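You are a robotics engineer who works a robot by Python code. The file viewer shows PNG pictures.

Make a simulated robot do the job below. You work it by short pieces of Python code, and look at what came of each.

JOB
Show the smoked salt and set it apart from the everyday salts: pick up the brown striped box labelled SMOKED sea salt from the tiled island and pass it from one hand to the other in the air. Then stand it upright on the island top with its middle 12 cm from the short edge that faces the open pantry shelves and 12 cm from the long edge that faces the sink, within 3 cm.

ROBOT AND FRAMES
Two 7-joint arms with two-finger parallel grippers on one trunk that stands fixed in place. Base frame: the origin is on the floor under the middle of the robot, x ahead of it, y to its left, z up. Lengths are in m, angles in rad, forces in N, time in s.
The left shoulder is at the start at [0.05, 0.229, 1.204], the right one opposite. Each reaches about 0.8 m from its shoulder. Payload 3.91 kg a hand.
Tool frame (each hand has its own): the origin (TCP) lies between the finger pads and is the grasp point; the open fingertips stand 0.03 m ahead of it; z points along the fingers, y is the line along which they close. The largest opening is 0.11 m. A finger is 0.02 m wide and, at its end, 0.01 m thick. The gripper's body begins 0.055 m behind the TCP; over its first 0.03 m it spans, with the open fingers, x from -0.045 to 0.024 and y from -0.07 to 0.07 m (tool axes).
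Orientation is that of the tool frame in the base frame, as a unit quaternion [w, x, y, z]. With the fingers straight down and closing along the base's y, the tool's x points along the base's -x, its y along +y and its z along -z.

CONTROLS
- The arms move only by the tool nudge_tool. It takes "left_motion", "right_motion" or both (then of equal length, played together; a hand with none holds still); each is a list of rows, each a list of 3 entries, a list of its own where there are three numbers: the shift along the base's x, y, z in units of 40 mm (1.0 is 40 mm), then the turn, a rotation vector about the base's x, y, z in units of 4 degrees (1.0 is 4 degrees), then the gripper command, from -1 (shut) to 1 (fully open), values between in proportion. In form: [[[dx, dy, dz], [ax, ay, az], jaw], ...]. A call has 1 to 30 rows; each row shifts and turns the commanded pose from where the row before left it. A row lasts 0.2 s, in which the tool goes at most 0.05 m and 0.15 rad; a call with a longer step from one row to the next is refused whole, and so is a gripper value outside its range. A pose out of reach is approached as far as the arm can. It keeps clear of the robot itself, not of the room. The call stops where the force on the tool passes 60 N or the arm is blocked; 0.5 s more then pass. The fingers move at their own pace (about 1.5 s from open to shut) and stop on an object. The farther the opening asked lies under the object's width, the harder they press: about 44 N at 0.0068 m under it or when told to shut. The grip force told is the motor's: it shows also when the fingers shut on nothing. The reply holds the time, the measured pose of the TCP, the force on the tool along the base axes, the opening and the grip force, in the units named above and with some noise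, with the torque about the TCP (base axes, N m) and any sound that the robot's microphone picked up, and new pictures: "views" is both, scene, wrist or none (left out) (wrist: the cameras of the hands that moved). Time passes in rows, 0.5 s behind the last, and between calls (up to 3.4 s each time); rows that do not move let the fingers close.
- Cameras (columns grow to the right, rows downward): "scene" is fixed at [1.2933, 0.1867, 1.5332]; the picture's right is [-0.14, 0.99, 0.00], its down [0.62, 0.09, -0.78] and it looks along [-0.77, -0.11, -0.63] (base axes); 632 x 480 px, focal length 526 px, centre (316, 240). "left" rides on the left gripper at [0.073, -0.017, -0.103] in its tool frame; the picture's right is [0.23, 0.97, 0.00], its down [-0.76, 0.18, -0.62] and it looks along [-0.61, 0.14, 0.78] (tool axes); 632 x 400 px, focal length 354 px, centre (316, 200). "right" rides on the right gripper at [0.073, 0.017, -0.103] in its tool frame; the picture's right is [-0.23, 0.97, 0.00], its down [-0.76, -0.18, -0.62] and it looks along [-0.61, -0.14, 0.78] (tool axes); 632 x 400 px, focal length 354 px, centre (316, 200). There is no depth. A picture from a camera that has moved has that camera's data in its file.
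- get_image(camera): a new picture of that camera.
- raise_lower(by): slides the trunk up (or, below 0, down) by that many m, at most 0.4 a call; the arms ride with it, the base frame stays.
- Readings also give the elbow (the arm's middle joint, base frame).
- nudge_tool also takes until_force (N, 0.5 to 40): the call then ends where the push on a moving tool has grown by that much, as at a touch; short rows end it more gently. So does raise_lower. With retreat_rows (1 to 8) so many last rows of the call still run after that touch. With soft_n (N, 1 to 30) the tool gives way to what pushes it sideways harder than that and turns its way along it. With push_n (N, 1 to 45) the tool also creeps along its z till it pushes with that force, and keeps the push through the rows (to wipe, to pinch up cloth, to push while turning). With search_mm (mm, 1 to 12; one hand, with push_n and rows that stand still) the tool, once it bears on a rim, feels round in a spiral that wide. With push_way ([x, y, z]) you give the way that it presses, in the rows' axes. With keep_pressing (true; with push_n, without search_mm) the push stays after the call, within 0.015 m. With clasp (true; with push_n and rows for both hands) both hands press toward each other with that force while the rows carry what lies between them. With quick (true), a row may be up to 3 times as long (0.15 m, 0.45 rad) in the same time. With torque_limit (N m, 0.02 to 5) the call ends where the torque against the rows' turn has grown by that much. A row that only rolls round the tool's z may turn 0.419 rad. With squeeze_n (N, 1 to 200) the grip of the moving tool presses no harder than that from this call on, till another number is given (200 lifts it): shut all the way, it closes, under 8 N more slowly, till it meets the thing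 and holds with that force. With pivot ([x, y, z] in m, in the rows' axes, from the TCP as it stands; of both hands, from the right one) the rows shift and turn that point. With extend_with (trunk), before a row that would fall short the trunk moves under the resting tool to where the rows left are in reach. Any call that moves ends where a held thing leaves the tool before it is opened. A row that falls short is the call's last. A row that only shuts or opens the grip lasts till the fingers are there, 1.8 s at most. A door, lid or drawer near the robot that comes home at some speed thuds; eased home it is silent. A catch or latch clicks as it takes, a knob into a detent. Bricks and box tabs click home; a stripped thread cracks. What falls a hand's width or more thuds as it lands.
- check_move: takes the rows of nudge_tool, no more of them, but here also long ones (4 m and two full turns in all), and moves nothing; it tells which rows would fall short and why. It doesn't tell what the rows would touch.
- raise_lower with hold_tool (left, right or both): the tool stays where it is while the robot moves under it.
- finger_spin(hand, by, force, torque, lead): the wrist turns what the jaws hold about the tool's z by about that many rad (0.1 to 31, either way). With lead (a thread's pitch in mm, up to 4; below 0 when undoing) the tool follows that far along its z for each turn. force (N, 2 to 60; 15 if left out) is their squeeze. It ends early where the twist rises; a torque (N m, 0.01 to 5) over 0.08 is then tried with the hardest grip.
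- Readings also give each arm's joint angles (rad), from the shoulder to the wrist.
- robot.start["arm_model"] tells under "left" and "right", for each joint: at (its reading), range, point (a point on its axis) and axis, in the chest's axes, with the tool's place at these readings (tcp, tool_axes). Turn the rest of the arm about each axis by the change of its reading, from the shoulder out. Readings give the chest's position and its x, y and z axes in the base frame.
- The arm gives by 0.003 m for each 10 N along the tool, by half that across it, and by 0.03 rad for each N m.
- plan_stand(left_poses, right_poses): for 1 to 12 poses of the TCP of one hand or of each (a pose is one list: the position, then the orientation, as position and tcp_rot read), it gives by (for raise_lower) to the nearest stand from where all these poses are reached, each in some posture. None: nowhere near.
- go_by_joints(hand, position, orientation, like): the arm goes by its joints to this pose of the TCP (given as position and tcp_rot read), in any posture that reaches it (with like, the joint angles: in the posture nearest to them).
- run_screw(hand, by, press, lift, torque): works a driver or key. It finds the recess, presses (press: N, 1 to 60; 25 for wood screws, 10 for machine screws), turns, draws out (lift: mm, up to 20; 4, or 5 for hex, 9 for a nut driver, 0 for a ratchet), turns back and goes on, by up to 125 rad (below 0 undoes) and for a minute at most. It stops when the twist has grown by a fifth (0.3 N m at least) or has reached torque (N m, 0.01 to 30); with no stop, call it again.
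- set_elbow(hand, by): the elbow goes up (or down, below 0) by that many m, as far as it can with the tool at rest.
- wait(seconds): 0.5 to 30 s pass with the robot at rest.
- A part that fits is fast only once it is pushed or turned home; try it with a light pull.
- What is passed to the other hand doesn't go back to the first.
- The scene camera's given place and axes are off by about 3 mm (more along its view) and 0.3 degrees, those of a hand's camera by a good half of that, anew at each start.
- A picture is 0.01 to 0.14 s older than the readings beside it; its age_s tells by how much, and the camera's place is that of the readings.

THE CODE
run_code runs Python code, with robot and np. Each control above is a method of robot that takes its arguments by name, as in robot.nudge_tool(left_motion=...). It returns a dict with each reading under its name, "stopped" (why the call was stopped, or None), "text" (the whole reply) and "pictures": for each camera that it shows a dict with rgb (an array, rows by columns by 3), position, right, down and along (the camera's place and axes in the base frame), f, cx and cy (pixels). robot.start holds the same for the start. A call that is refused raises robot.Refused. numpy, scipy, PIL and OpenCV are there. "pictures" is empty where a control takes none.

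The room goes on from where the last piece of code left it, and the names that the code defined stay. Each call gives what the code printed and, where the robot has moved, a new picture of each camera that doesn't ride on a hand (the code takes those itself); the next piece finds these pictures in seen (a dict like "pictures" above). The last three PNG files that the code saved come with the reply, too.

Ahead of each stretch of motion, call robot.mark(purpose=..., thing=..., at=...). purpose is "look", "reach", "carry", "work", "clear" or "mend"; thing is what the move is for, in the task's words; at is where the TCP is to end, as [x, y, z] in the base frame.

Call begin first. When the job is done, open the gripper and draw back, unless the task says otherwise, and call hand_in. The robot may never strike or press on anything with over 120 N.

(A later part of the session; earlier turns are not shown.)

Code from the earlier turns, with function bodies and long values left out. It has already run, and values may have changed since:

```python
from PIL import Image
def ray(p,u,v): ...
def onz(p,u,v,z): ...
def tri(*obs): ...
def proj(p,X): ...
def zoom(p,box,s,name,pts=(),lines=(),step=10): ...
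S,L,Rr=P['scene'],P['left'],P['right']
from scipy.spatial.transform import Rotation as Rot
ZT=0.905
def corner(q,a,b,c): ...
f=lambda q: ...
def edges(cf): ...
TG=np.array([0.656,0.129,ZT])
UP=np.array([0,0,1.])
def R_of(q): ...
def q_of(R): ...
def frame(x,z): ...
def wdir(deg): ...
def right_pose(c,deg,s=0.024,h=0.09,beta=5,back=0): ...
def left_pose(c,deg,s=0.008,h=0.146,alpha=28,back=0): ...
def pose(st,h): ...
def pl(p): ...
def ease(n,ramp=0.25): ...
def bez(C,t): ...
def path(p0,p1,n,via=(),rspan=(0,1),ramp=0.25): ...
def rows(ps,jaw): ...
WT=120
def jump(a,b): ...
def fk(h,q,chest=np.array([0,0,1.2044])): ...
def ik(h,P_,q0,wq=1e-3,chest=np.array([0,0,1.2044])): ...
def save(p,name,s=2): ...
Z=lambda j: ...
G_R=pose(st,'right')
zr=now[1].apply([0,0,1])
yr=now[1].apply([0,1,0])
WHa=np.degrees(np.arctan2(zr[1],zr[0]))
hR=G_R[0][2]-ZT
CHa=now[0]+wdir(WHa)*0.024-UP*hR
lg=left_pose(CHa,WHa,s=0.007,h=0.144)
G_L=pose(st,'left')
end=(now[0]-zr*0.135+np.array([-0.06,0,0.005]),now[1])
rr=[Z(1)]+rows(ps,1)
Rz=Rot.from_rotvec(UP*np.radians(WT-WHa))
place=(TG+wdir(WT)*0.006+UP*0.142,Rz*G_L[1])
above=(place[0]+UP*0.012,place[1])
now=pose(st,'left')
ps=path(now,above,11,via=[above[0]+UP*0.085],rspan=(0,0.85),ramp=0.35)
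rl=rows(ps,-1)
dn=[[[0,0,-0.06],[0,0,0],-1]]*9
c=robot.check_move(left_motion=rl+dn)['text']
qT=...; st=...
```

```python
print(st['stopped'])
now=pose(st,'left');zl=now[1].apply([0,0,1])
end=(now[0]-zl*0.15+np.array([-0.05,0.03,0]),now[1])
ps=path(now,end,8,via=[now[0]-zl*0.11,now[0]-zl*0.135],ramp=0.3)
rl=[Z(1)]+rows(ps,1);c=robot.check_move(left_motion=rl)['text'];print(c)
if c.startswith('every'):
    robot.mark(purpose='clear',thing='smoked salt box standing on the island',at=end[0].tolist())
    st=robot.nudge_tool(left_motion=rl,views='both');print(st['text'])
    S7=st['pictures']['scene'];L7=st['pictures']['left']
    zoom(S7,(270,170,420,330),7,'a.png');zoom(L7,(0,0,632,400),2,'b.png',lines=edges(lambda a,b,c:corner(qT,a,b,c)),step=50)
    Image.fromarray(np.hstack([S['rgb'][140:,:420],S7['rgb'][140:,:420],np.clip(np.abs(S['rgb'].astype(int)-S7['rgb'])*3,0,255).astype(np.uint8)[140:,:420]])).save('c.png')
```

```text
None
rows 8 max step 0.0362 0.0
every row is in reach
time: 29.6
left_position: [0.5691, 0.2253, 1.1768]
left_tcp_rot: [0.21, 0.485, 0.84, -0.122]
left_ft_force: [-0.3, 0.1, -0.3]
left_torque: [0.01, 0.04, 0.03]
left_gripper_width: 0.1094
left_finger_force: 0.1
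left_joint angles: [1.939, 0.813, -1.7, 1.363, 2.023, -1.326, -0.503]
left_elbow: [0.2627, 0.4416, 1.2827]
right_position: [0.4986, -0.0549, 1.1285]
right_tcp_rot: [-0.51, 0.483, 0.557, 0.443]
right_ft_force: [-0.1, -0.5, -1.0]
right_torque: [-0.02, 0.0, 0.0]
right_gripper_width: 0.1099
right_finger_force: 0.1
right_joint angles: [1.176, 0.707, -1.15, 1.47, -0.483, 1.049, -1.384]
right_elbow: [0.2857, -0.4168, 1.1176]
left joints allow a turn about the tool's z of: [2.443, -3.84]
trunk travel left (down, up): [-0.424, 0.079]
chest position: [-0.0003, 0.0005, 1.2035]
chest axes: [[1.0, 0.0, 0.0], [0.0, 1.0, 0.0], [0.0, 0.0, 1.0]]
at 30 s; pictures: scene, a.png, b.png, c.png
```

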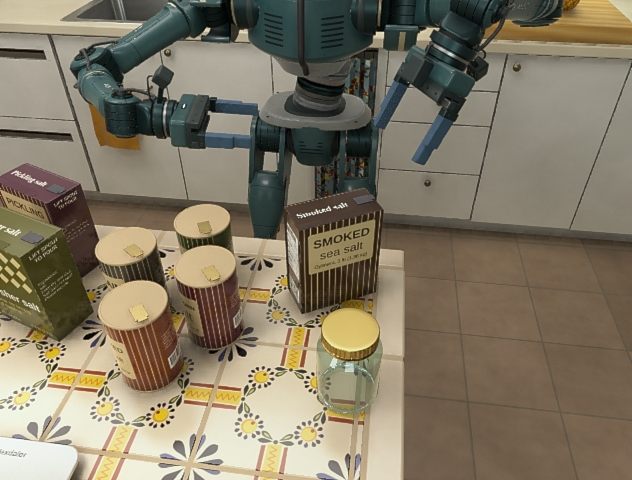

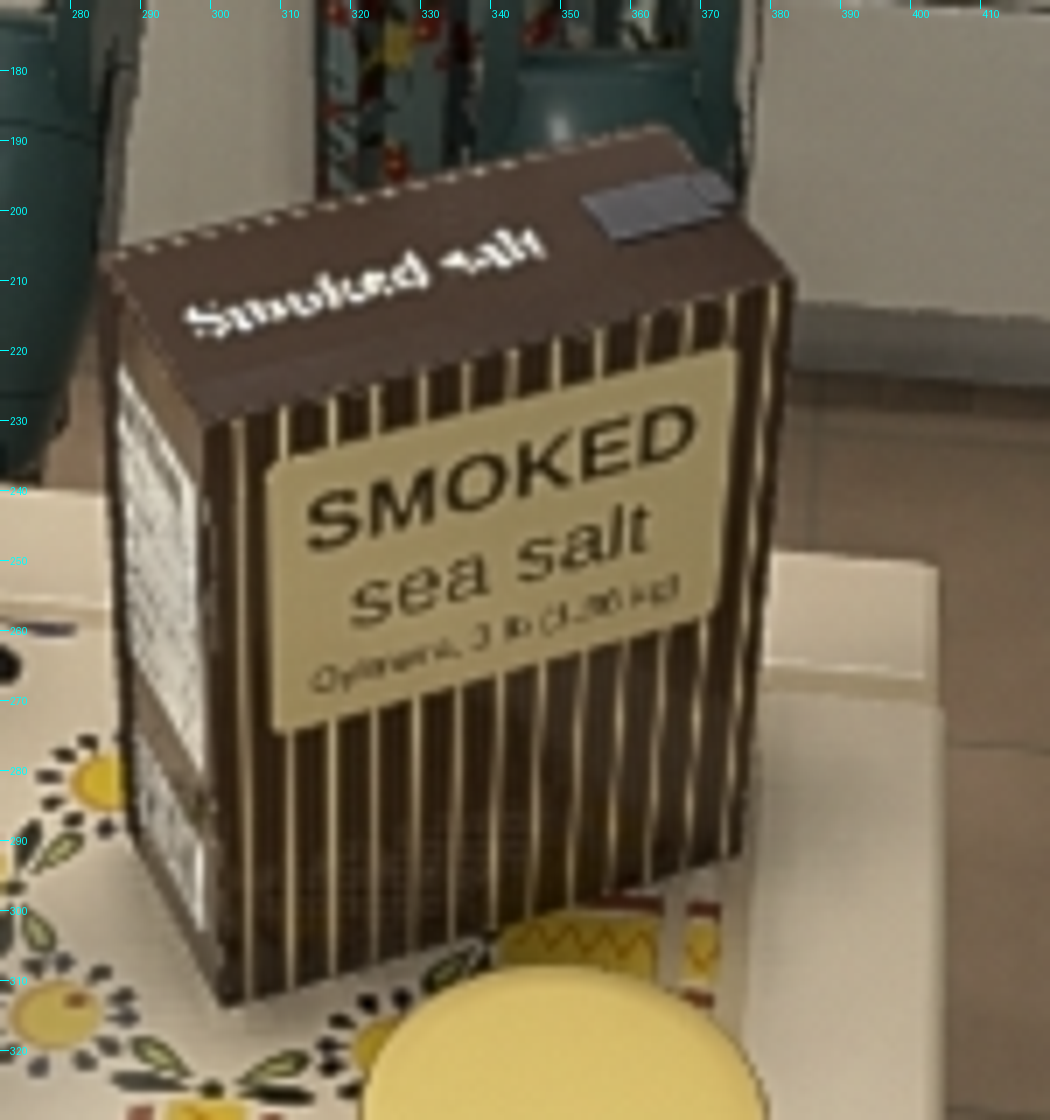

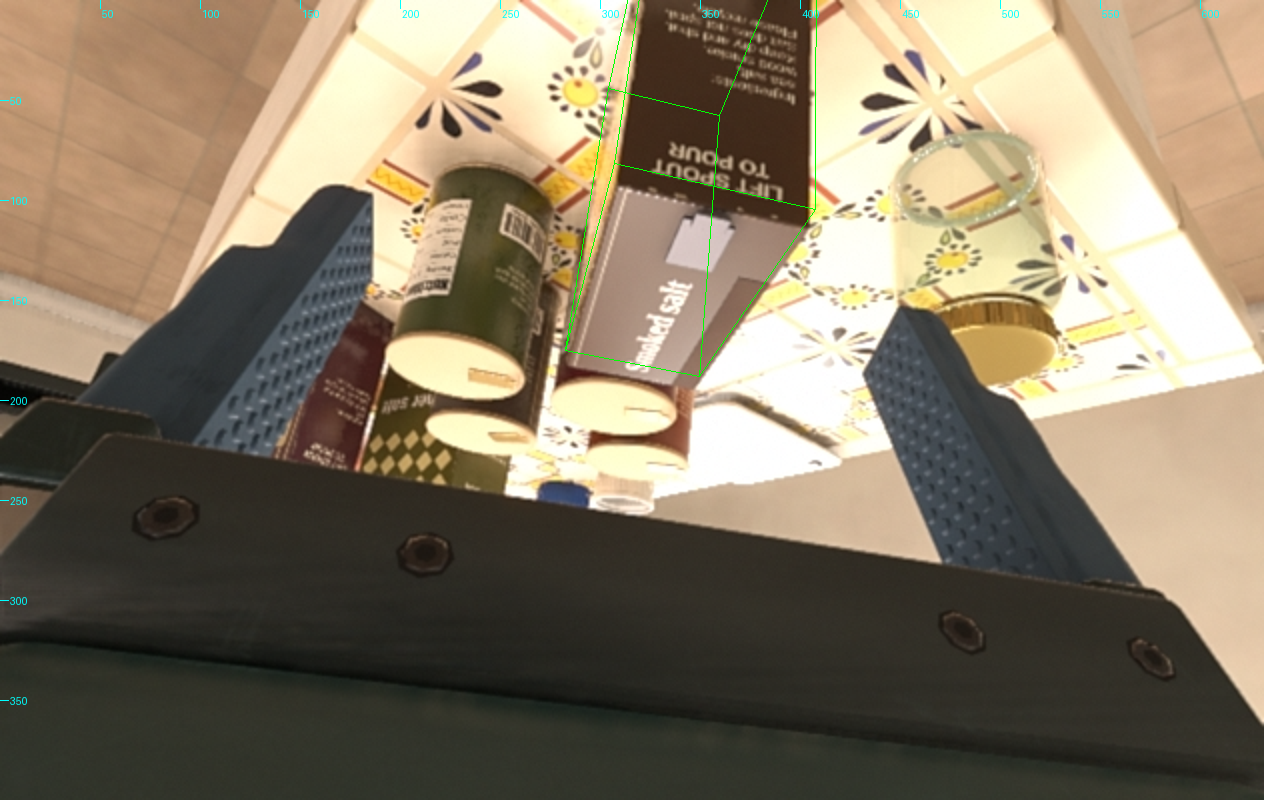

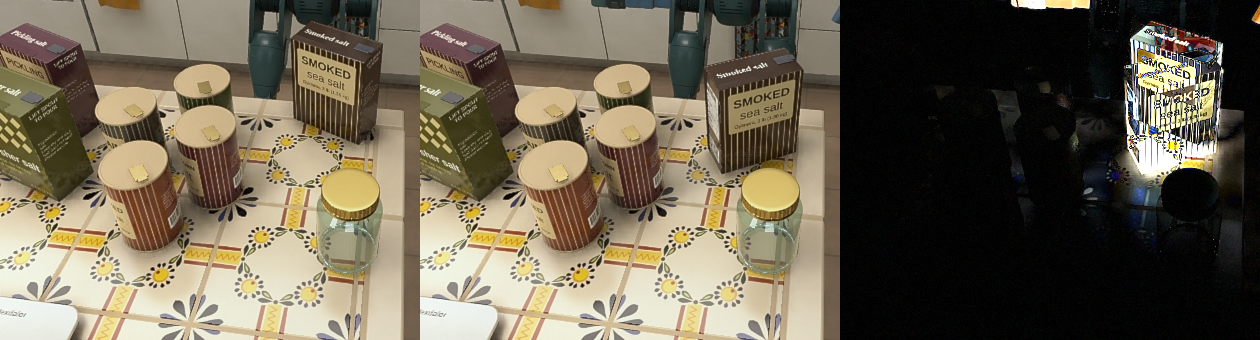

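```python
m=(onz(S7,288.5,289,ZT)+onz(S7,376,292,ZT))/2
ex=np.mean([onz(S7,*q,ZT)[0] for q in [(404,250.7),(280,240.3)]]);ey=np.mean([onz(S7,*q,ZT)[1] for q in [(404.7,275),(404.7,320)]])
print(m,'from sink edge',m[0]-ex,'from pantry edge',ey-m[1])
```

```text
[0.6577 0.1273 0.905 ] from sink edge 0.12114094460448632 from pantry edge 0.12191511727999893
at 30 s; pictures: none, as the robot has not moved
```

Request:
hand_in()

```text
Handed in.
```

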